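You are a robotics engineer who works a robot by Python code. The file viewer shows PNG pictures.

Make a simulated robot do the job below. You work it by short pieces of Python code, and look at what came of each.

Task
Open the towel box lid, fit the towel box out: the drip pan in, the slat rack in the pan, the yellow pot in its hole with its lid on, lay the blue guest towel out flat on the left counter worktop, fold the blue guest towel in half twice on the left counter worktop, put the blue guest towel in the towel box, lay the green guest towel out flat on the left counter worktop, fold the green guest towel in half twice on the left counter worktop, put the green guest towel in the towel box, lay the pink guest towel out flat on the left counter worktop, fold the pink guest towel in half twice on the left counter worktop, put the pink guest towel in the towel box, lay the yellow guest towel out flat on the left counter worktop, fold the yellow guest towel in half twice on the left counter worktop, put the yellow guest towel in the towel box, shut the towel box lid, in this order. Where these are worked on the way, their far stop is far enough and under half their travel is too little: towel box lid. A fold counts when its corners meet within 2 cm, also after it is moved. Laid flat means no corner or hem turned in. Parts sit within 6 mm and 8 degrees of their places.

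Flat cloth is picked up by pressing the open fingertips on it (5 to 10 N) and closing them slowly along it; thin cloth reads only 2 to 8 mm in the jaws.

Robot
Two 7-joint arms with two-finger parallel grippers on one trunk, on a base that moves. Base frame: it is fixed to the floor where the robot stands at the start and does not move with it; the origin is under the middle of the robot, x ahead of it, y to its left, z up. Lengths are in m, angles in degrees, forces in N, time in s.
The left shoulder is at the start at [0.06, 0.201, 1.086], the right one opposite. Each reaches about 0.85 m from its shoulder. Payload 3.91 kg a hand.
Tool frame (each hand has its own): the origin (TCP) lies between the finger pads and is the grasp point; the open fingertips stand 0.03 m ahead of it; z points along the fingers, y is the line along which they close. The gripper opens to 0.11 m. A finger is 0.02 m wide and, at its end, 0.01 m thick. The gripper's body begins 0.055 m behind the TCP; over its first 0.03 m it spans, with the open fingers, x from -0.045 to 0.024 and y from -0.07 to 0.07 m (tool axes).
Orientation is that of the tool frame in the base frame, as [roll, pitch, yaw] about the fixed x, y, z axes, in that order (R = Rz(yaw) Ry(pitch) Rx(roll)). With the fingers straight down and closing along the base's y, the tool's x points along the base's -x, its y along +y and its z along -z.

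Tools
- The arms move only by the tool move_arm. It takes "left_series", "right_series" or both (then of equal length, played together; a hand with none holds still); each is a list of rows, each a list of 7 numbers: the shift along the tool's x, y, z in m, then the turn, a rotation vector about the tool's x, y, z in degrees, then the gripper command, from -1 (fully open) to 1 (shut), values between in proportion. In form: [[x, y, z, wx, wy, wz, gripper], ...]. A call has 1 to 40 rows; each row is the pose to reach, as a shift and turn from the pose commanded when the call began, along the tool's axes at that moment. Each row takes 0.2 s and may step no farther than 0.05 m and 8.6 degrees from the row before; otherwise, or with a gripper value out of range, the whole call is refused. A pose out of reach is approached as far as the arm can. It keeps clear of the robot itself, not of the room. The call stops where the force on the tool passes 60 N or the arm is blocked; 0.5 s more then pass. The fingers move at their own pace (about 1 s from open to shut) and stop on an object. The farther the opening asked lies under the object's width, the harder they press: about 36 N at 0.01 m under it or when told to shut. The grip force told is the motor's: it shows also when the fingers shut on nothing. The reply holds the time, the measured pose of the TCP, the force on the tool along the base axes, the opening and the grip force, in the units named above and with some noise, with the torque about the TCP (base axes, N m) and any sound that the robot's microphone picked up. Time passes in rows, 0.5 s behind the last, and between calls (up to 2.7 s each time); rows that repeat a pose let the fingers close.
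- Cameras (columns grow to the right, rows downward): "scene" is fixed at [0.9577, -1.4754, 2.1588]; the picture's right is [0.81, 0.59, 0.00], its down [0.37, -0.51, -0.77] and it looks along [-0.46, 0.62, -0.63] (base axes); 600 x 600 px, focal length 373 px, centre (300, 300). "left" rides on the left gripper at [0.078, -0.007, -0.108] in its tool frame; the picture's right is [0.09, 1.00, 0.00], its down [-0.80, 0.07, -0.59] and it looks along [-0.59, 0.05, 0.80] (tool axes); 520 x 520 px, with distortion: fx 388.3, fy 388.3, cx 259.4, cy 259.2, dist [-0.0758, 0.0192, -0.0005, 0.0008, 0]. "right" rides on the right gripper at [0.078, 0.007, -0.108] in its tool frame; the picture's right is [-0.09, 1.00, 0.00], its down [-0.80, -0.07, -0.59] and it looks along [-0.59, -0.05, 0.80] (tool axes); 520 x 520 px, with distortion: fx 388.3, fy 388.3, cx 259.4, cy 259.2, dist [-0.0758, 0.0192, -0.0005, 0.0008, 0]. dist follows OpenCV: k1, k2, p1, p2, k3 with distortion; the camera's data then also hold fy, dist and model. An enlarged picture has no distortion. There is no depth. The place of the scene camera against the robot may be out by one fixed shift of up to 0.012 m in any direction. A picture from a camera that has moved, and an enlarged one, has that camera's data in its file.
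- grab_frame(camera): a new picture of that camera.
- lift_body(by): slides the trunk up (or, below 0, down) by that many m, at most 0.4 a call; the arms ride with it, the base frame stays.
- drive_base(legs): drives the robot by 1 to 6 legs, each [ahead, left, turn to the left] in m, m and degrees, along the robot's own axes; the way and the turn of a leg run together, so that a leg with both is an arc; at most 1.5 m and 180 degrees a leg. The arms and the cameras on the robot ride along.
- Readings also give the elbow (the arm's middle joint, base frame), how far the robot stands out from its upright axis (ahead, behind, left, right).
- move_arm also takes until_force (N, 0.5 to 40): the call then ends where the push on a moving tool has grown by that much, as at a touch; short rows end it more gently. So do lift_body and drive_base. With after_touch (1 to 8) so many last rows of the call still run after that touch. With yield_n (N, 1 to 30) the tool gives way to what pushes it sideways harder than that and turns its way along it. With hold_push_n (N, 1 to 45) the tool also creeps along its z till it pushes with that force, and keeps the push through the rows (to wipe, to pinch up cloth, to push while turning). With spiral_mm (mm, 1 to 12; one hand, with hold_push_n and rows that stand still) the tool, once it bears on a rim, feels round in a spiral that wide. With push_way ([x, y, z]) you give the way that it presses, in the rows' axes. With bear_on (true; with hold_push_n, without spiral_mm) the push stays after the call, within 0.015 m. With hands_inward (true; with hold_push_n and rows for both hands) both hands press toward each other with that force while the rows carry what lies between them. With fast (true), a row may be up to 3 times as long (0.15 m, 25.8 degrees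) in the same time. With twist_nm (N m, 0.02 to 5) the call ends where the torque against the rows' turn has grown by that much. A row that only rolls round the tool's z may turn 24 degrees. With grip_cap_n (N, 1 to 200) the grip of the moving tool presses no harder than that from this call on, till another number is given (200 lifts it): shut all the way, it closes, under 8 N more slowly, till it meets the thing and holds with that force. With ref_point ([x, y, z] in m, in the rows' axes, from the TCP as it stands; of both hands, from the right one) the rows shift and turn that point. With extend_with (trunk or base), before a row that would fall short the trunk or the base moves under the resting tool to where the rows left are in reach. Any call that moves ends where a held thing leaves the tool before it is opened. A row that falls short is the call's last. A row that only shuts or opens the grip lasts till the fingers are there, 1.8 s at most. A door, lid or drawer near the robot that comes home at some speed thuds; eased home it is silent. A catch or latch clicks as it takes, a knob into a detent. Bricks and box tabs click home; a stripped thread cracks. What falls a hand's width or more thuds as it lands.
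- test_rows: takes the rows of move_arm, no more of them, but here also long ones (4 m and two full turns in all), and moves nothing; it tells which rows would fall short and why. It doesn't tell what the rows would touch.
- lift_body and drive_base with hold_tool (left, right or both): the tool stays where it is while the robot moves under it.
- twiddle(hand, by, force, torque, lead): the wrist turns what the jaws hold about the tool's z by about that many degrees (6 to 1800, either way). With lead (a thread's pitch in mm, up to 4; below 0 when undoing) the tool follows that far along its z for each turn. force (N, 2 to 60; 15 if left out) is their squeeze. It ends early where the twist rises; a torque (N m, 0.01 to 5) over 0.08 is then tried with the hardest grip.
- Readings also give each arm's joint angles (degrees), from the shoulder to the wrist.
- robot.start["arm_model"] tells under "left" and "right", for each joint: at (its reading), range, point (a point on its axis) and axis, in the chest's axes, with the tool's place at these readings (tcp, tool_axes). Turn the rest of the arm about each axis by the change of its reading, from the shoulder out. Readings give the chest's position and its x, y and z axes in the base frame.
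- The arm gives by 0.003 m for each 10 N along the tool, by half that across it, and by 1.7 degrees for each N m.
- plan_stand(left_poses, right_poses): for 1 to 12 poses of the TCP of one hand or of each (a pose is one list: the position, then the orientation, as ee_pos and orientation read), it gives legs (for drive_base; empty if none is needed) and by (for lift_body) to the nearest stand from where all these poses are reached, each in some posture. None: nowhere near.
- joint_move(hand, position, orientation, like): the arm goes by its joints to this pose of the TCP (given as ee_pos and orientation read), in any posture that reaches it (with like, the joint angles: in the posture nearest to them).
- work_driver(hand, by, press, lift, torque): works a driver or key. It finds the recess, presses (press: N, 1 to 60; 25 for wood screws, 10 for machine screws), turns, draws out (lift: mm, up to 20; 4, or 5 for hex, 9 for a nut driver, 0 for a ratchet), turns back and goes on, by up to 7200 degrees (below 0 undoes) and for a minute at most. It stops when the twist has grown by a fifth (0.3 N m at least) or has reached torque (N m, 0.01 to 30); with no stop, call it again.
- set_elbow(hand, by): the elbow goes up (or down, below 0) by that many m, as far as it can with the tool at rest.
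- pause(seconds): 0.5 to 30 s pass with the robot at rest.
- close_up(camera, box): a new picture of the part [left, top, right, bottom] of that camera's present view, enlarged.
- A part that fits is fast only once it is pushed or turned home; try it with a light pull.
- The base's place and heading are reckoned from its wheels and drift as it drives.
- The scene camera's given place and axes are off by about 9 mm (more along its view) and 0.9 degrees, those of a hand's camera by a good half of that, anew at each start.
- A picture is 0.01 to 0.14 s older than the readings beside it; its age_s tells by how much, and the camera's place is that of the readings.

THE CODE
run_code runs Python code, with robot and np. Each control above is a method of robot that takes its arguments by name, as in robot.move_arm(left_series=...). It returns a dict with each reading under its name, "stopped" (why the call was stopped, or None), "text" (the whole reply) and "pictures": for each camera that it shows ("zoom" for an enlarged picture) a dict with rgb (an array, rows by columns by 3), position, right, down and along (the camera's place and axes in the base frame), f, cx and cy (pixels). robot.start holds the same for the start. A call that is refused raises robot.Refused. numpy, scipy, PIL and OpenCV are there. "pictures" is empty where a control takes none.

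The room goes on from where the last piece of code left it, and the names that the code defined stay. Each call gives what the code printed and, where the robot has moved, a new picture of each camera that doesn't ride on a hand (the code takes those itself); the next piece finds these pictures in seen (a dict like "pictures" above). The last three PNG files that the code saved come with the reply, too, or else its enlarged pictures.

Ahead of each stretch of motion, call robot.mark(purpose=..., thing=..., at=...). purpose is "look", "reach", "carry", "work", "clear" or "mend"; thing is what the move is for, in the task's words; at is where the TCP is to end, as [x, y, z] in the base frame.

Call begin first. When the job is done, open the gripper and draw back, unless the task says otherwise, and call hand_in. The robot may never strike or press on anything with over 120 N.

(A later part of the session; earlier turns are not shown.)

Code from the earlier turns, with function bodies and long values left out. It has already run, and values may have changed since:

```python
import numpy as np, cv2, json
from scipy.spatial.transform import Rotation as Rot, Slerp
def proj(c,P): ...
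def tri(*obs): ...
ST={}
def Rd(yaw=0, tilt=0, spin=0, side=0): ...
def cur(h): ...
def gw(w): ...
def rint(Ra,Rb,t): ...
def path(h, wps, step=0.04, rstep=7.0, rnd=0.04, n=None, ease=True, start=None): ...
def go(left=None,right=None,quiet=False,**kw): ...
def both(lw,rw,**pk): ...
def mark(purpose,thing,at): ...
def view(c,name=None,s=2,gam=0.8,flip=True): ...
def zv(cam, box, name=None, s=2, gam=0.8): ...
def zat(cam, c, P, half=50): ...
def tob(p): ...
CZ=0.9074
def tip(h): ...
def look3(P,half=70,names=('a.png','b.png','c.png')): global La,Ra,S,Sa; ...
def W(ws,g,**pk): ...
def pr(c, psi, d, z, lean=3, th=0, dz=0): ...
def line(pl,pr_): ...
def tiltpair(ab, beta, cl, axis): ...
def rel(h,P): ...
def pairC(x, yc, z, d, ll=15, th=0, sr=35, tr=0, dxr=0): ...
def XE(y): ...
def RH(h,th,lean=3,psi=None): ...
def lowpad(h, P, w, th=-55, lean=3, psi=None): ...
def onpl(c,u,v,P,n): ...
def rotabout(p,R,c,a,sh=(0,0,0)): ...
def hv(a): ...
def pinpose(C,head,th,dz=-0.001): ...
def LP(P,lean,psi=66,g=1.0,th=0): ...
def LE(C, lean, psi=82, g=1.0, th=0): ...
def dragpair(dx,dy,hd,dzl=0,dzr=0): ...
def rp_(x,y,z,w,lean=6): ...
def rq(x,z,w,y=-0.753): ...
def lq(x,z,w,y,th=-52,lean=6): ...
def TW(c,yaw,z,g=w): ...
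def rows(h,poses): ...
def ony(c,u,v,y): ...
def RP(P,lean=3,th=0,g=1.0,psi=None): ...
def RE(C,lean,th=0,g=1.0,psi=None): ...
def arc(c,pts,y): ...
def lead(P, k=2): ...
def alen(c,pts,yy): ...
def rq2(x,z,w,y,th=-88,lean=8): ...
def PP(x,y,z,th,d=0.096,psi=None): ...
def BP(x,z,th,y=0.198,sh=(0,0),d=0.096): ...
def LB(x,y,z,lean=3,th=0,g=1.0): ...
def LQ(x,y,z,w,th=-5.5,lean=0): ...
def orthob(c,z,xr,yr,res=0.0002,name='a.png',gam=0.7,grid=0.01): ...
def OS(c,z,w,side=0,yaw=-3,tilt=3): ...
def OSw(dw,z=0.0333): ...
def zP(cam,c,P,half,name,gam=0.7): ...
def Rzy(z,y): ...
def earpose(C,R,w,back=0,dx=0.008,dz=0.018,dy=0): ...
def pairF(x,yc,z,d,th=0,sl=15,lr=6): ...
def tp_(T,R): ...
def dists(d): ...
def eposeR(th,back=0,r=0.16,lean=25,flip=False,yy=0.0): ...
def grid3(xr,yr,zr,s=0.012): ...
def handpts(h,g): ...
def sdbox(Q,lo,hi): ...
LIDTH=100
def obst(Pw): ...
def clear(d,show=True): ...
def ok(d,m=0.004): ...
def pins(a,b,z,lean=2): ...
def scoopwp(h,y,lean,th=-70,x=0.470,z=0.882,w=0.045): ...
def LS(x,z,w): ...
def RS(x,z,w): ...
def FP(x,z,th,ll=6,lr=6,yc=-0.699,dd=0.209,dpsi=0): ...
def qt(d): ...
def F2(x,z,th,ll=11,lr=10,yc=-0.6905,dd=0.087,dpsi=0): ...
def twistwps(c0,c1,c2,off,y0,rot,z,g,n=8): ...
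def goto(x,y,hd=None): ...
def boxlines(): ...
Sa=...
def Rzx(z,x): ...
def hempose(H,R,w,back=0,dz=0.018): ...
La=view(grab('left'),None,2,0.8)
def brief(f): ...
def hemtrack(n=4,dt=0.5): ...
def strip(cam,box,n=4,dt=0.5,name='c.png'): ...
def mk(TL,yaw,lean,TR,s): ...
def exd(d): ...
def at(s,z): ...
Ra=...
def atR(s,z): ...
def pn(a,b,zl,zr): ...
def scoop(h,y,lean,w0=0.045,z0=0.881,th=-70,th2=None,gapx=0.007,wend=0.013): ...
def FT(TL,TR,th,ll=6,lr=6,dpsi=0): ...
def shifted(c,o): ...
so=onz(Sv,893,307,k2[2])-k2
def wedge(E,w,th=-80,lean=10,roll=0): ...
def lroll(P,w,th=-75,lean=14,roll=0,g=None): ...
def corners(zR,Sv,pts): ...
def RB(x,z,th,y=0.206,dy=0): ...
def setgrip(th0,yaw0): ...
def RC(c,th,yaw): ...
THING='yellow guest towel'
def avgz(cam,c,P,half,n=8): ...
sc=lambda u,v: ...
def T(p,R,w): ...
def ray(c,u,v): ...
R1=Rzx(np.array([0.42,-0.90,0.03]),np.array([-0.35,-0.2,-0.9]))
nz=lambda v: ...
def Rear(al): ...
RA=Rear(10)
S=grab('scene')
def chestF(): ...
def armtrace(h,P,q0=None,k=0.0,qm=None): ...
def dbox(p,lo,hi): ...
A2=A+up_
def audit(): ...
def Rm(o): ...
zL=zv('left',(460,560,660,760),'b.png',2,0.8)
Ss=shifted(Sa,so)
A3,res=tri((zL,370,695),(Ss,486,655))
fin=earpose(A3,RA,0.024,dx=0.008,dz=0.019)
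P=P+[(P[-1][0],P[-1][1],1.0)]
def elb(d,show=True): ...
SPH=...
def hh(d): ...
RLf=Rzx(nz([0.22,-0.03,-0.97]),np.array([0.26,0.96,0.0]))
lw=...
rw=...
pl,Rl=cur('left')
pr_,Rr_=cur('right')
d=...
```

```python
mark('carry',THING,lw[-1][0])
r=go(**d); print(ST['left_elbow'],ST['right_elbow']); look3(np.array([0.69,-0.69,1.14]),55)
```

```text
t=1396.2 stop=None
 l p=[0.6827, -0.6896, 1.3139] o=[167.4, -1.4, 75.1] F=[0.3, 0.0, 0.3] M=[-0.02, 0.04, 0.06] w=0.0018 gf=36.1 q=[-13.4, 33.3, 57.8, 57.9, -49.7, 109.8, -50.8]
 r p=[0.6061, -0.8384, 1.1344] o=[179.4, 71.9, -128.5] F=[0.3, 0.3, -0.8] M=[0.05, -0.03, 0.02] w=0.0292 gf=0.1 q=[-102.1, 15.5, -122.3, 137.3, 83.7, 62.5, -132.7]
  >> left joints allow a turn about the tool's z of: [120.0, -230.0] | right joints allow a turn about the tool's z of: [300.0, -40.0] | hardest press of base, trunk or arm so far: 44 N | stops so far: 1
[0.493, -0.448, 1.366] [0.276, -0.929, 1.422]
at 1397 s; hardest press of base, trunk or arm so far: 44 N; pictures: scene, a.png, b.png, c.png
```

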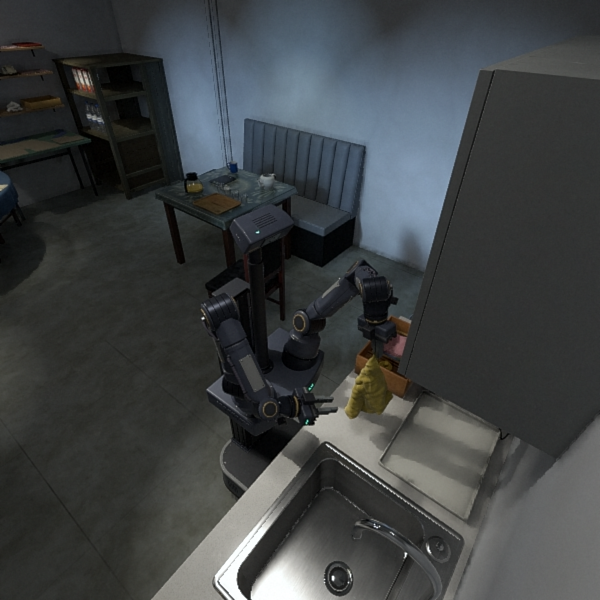

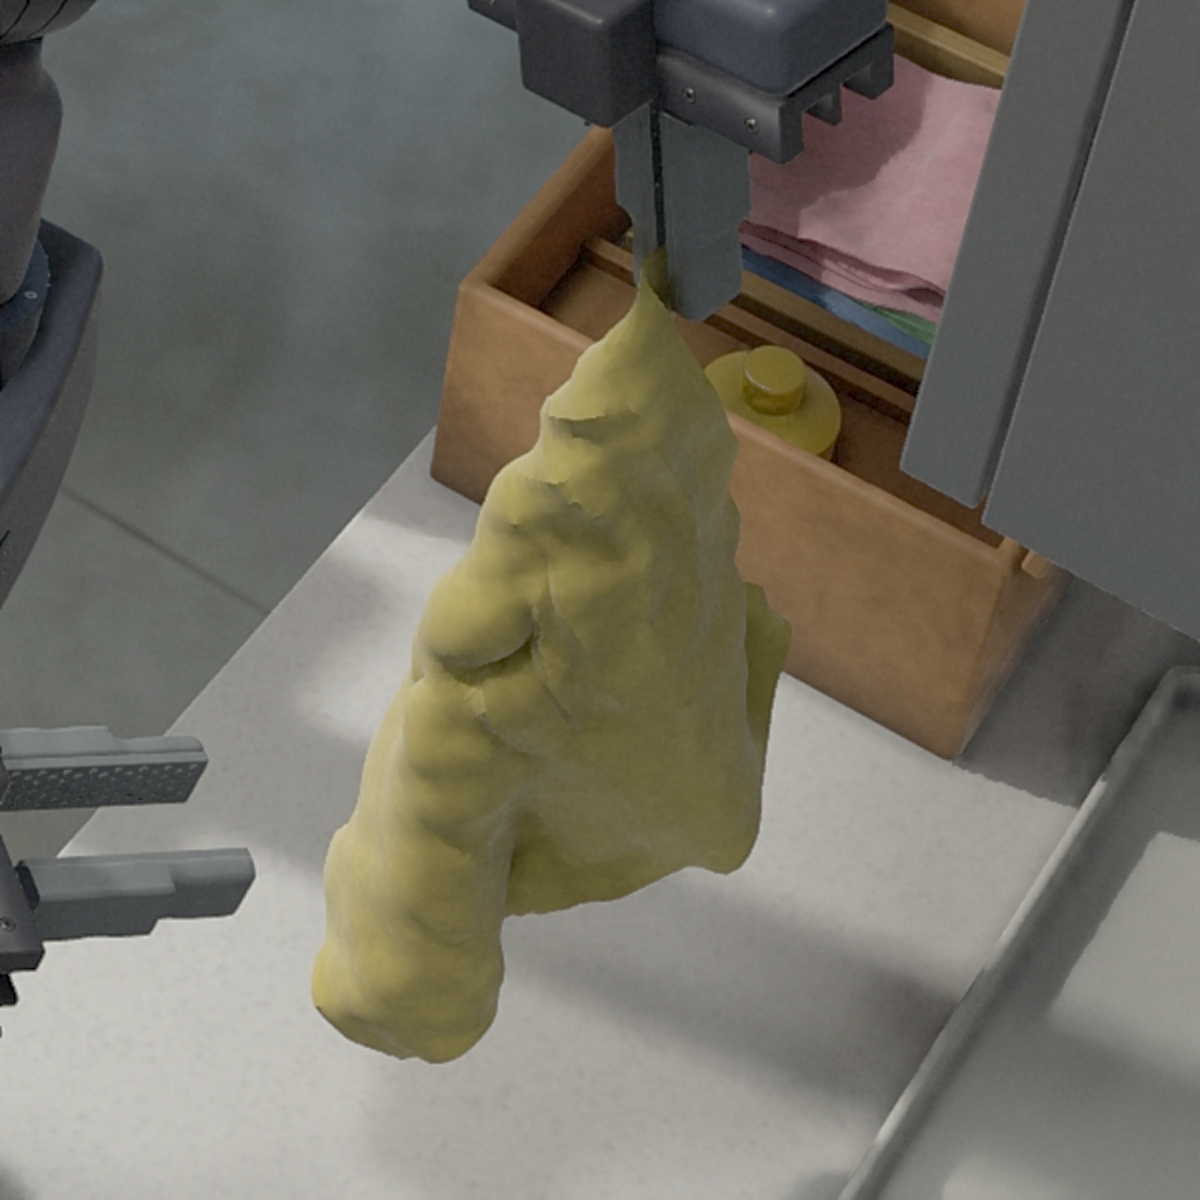

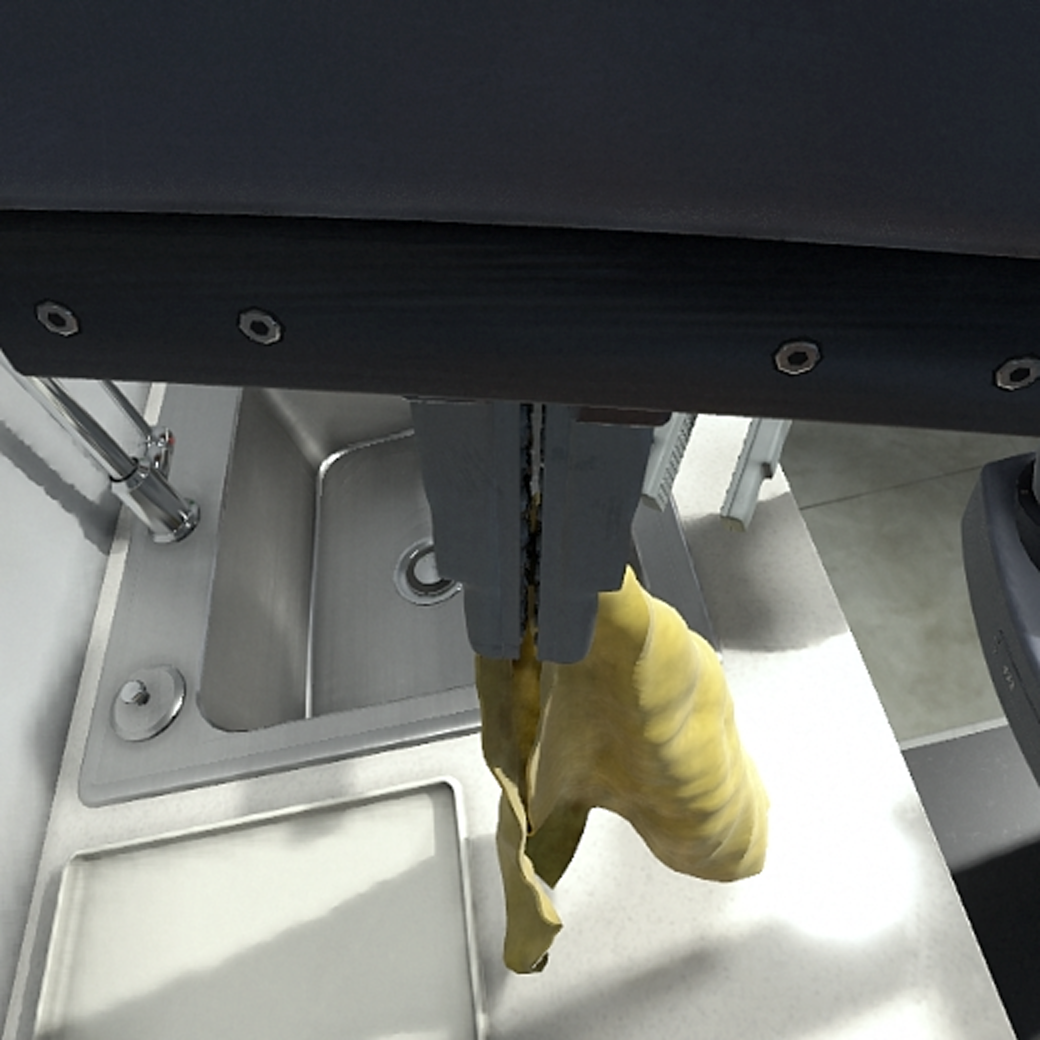

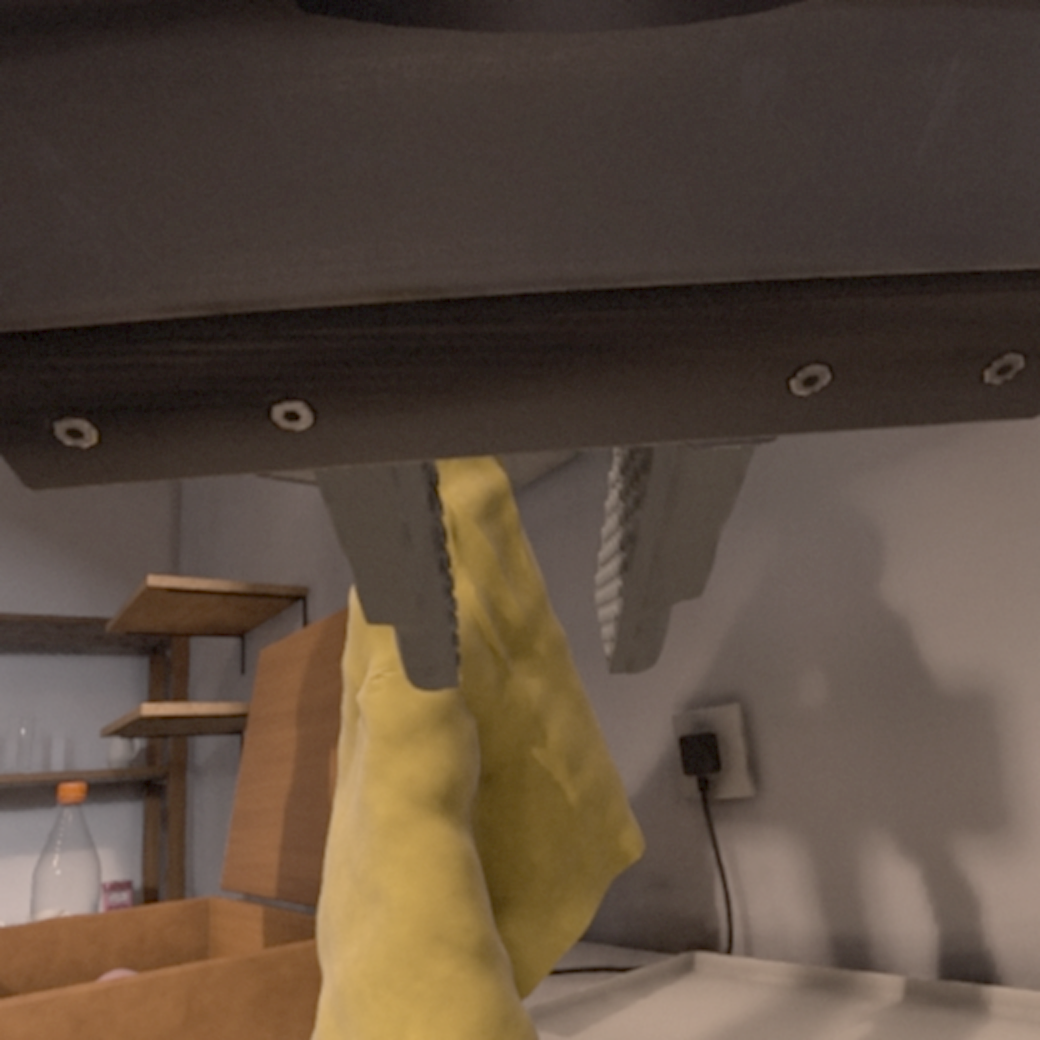

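```python
look3(np.array([0.69,-0.69,1.14]),55)
zL=zv('left',(400,540,860,1000),'b.png',2,0.8)
zR=zv('right',(200,440,800,1040),'c.png',2,0.8)
```

```text
at 1401 s; hardest press of base, trunk or arm so far: 44 N; pictures: a.png, b.png, c.png
```

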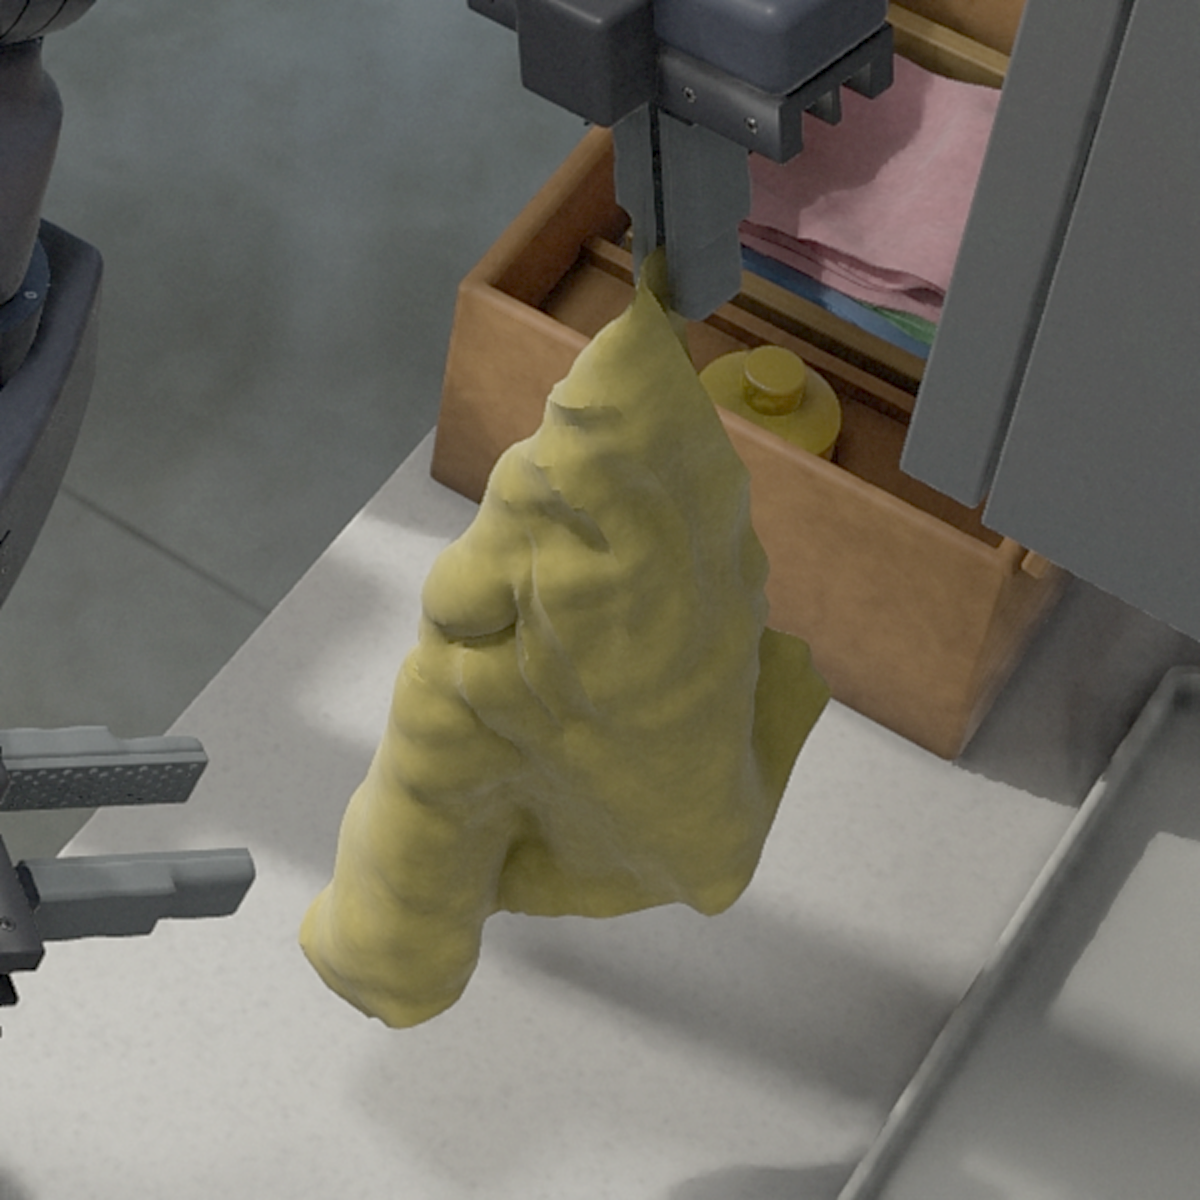

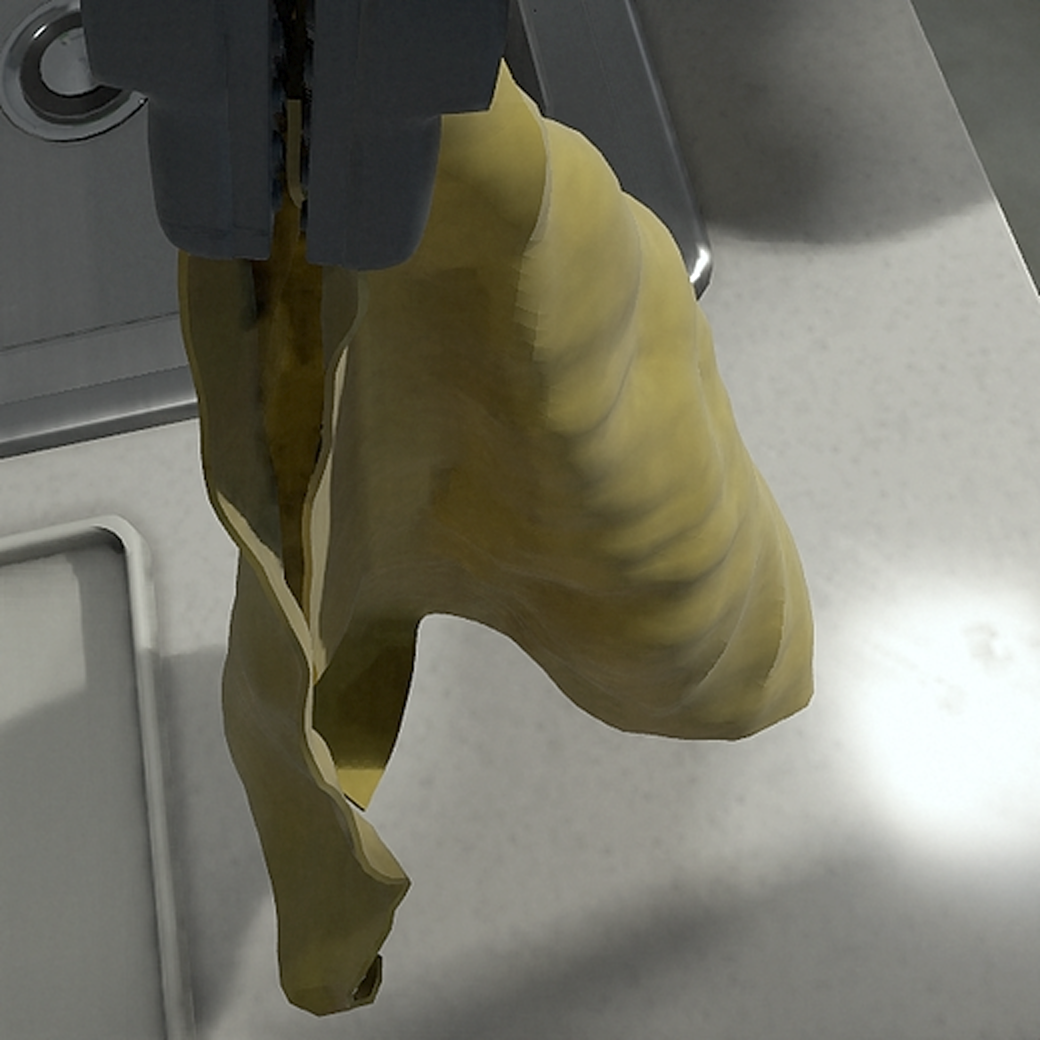

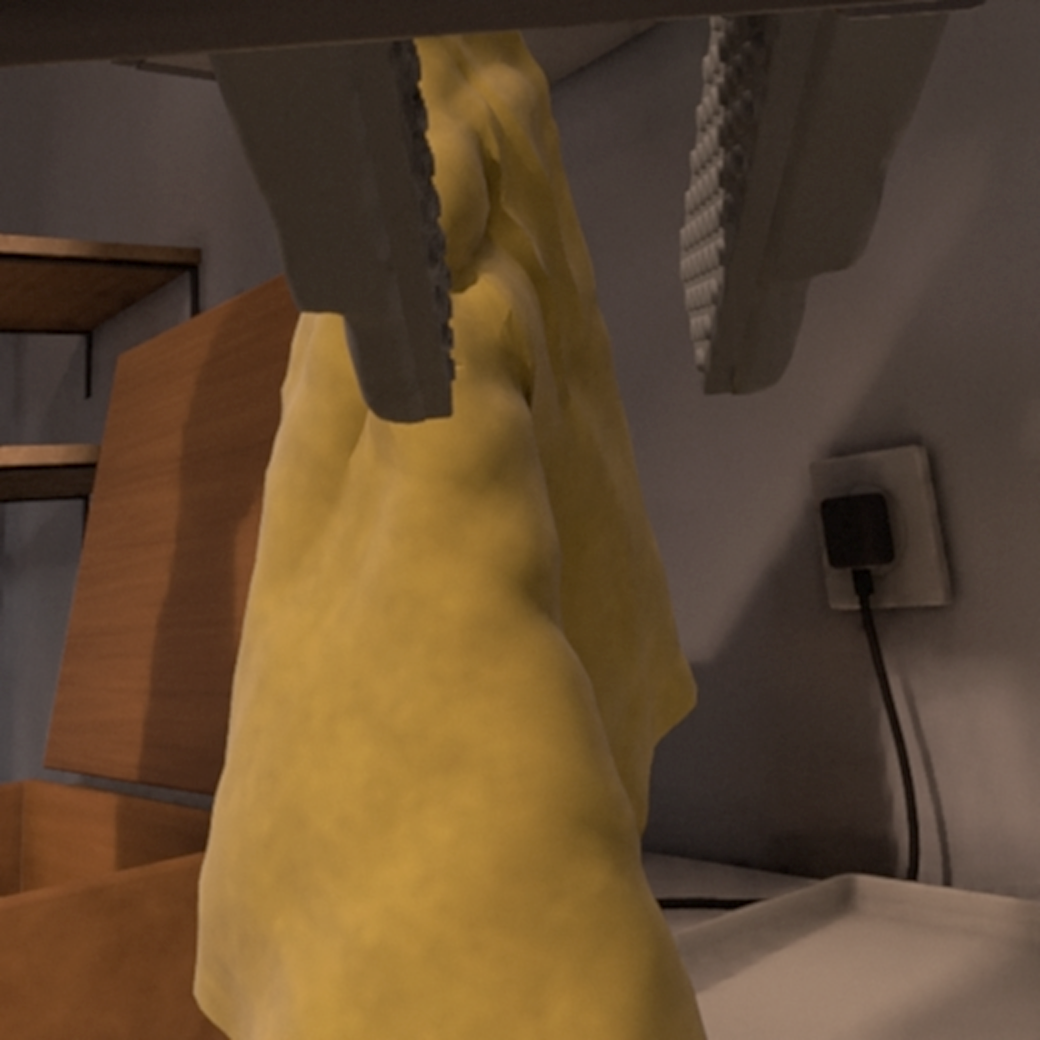

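```python
Ss=shifted(Sa,so)
for l,s in (((408,882),(808,648)),((320,1012),(830,695)),((408,882),(830,695)),((310,735),(765,630)),((810,700),(302,940)),((740,738),(395,1027))):
    P,res=tri((zL,*l),(Ss,*s)); print(l,s,np.round(P,3),res,round(float(np.linalg.norm(P-tip('left'))),3))
zL2=zv('left',(470,820,630,980),'b.png',2,0.8)
Sb=view(zat('scene',S,np.array([0.70,-0.62,1.10]),25),'a.png',2,0.7,flip=False)
```

```text
(408, 882) (808, 648) [ 0.725 -0.653  1.115] [0.0129, 0.0129] 0.178
(320, 1012) (830, 695) [ 0.741 -0.643  1.089] [0.0055, 0.0055] 0.208
(408, 882) (830, 695) [ 0.732 -0.654  1.099] [0.0172, 0.0172] 0.194
(310, 735) (765, 630) [ 0.725 -0.674  1.143] [0.005, 0.005] 0.147
(810, 700) (302, 940) [ 0.615 -0.709  0.915] [0.0056, 0.0056] 0.377
(740, 738) (395, 1027) [ 0.643 -0.706  0.892] [0.0035, 0.0035] 0.396
at 1401 s; hardest press of base, trunk or arm so far: 44 N; pictures: b.png, a.png
```

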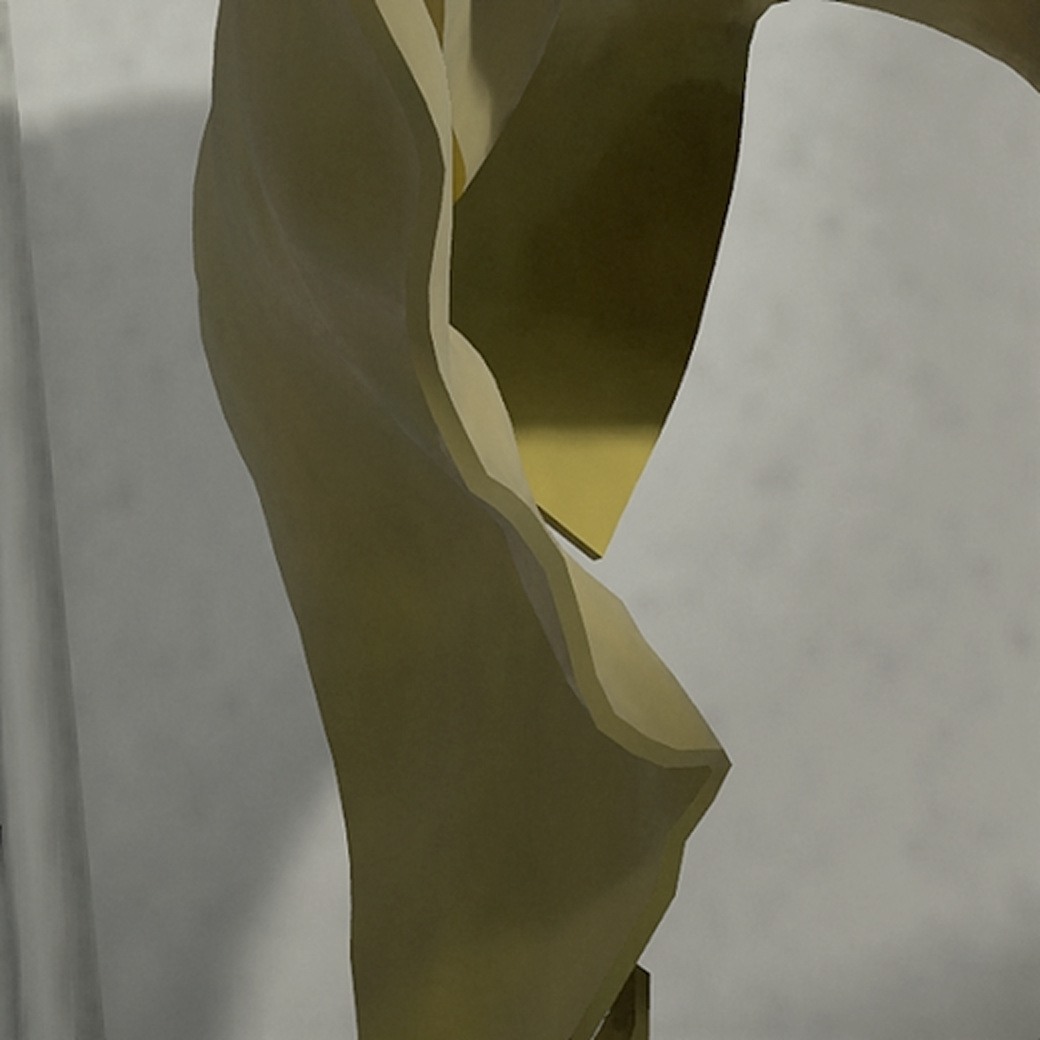

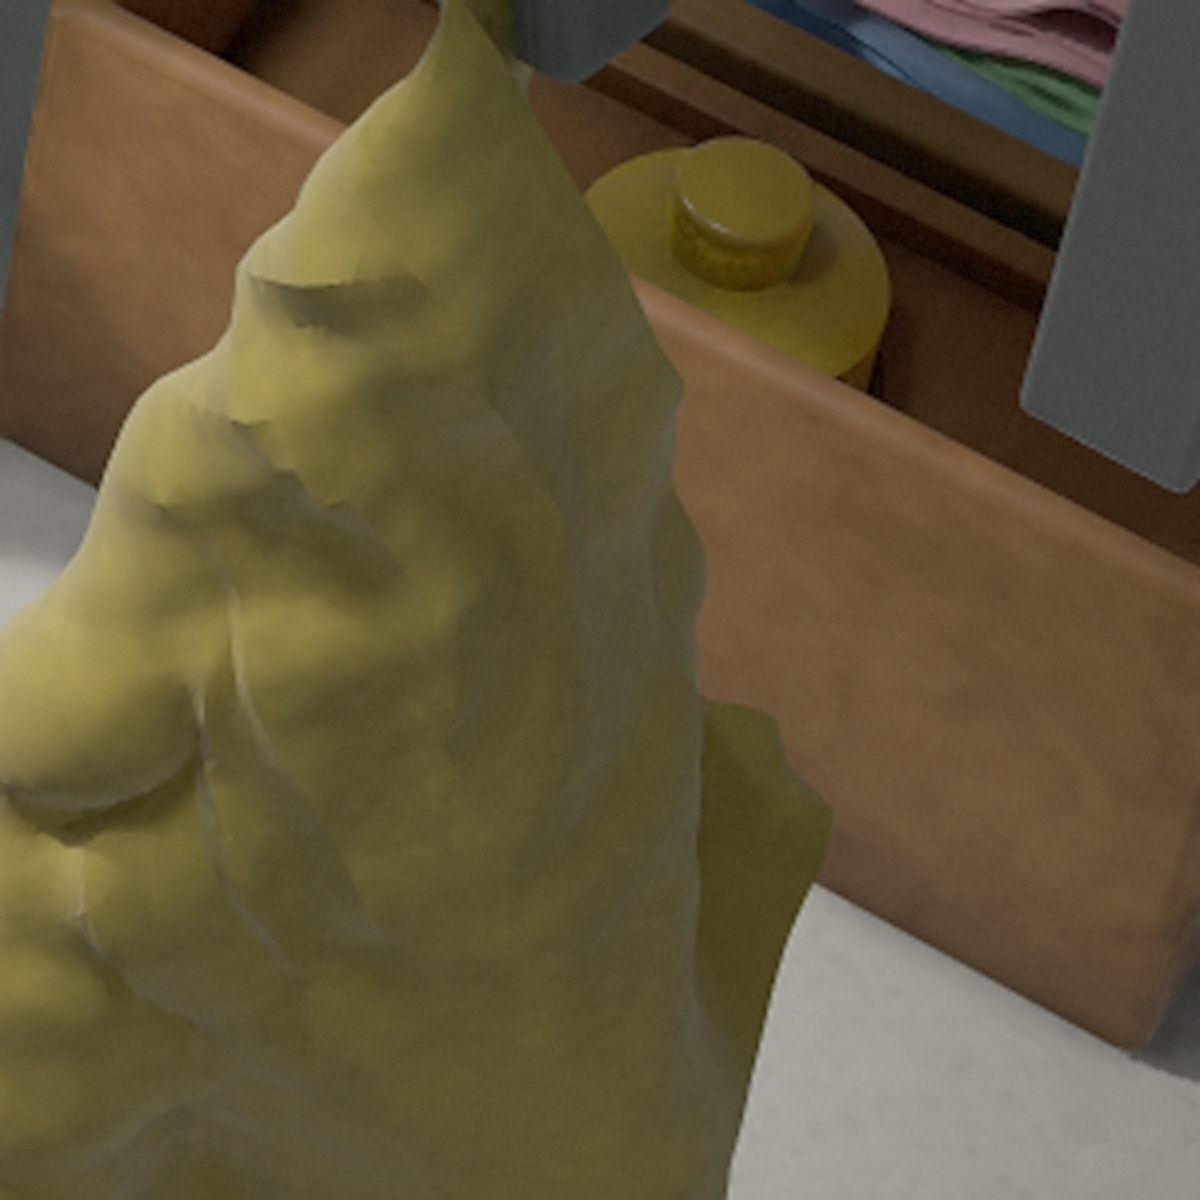

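```python
def spinL(a,t=None,z=None):
    p,R=cur('left'); t=p+0.03*R[:,2] if t is None else np.array(t)
    return T(t,R@Rot.from_euler('z',-a,degrees=True).as_matrix(),None)
P=path('left',[spinL(50),spinL(100),spinL(153)],rstep=7.5,rnd=0.0)
d=dict(left=P); print(len(P)); mark('reach',THING,P[-1][0])
if ok(d) and elb(d) and hh(d):
    r=go(**d); look3(np.array([0.67,-0.70,1.14]),50)
```

```text
22
clearance mm: all over 25
every row is in reach
left arm clear 127 mm (cab, row 0) q end [-44.  26.  -2.  58. -22.  99.  87.] elbow [array([ 0.46, -0.46,  1.39]), array([ 0.41, -0.49,  1.41])]
hands apart 184 mm (row 0)
t=1405.7 stop=None
 l p=[0.6822, -0.6899, 1.3145] o=[-169.3, 7.2, -131.4] F=[0.3, 0.0, 0.5] M=[-0.01, 0.05, -0.02] w=0.0018 gf=35.9 q=[-24.7, 27.5, 32.7, 58.1, -36.9, 103.8, 95.7]
  >> left joints allow a turn about the tool's z of: [270.0, -80.0] | hardest press of base, trunk or arm so far: 44 N | stops so far: 1
at 1407 s; hardest press of base, trunk or arm so far: 44 N; pictures: scene, a.png, b.png, c.png
```

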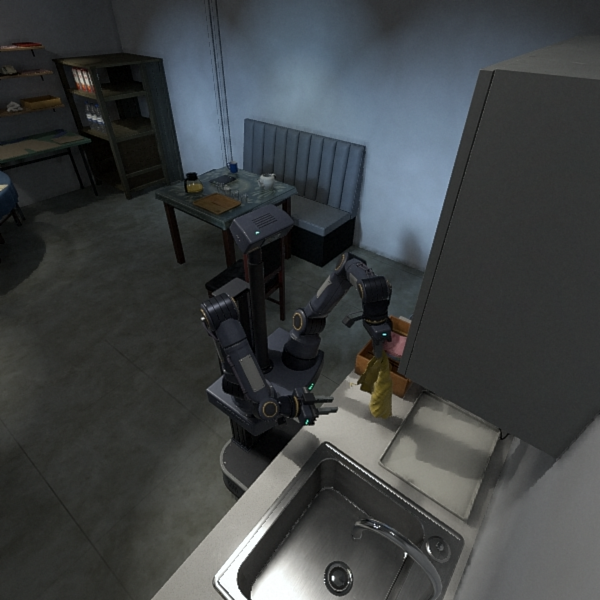

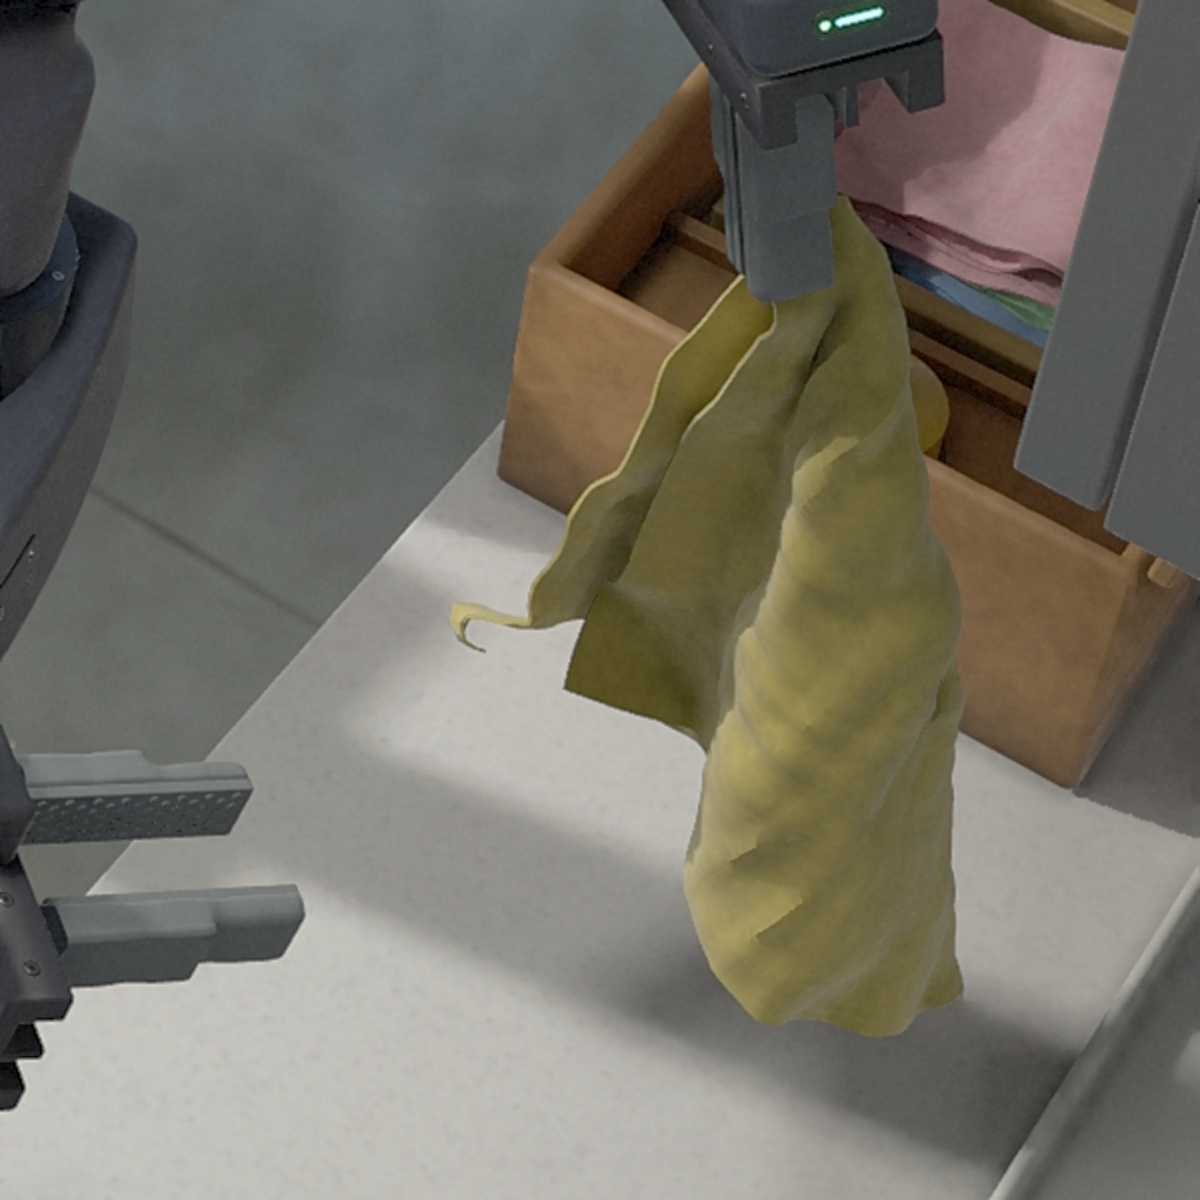

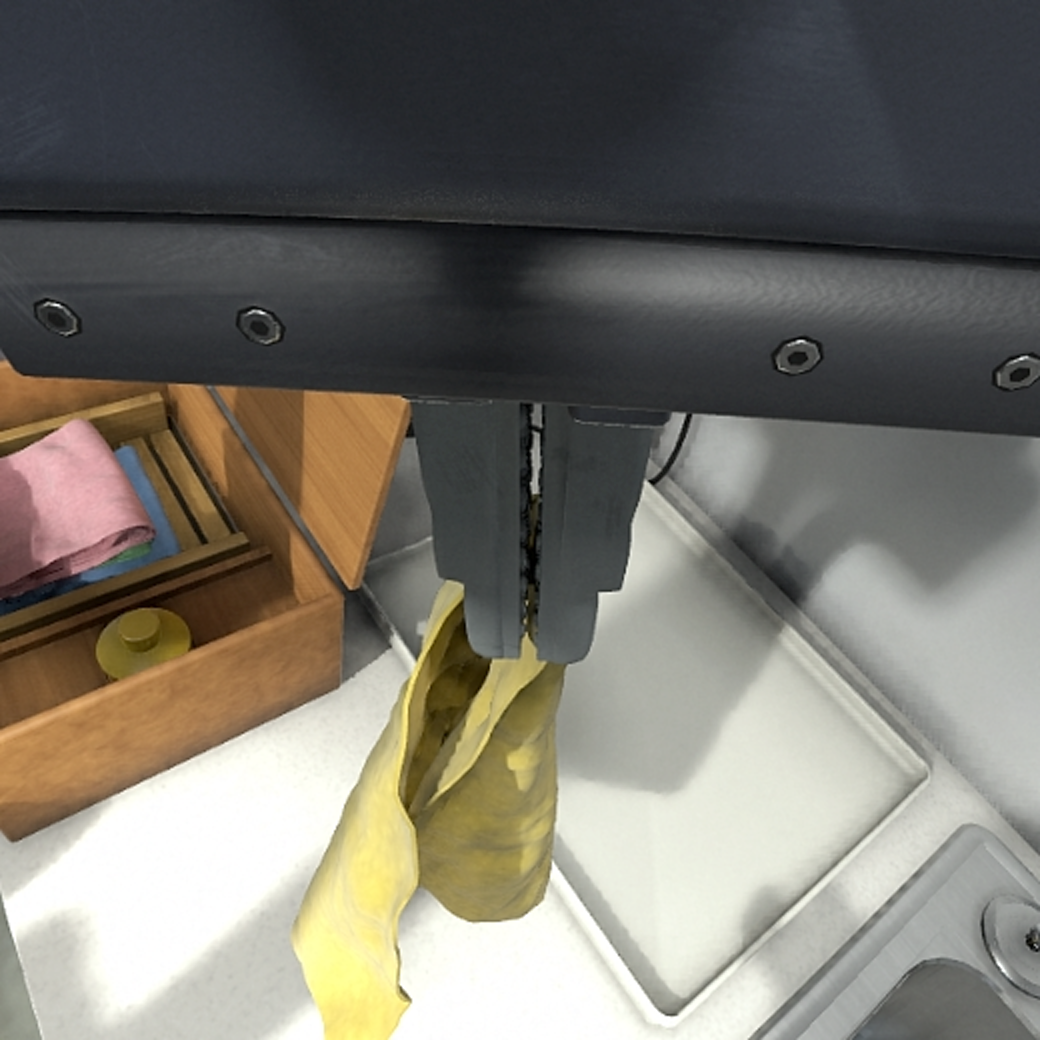

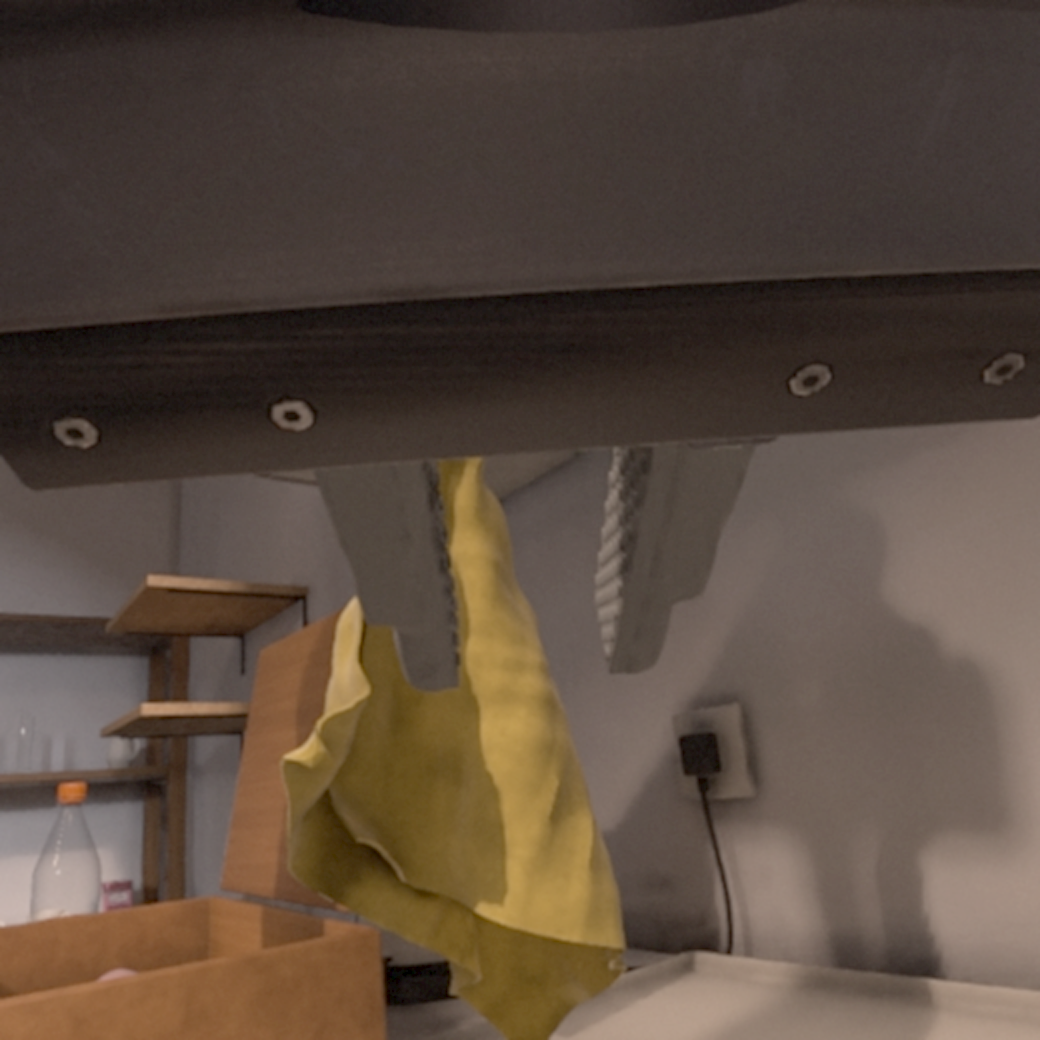

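```python
look3(np.array([0.64,-0.71,1.13]),28)
zR=zv('right',(220,560,660,1000),'c.png',2,0.8)
print(Sa['age_s'],Ra['age_s'],zR['age_s'])
```

```text
0.044 0.024 0.024
at 1409 s; hardest press of base, trunk or arm so far: 44 N; pictures: a.png, b.png, c.png
```

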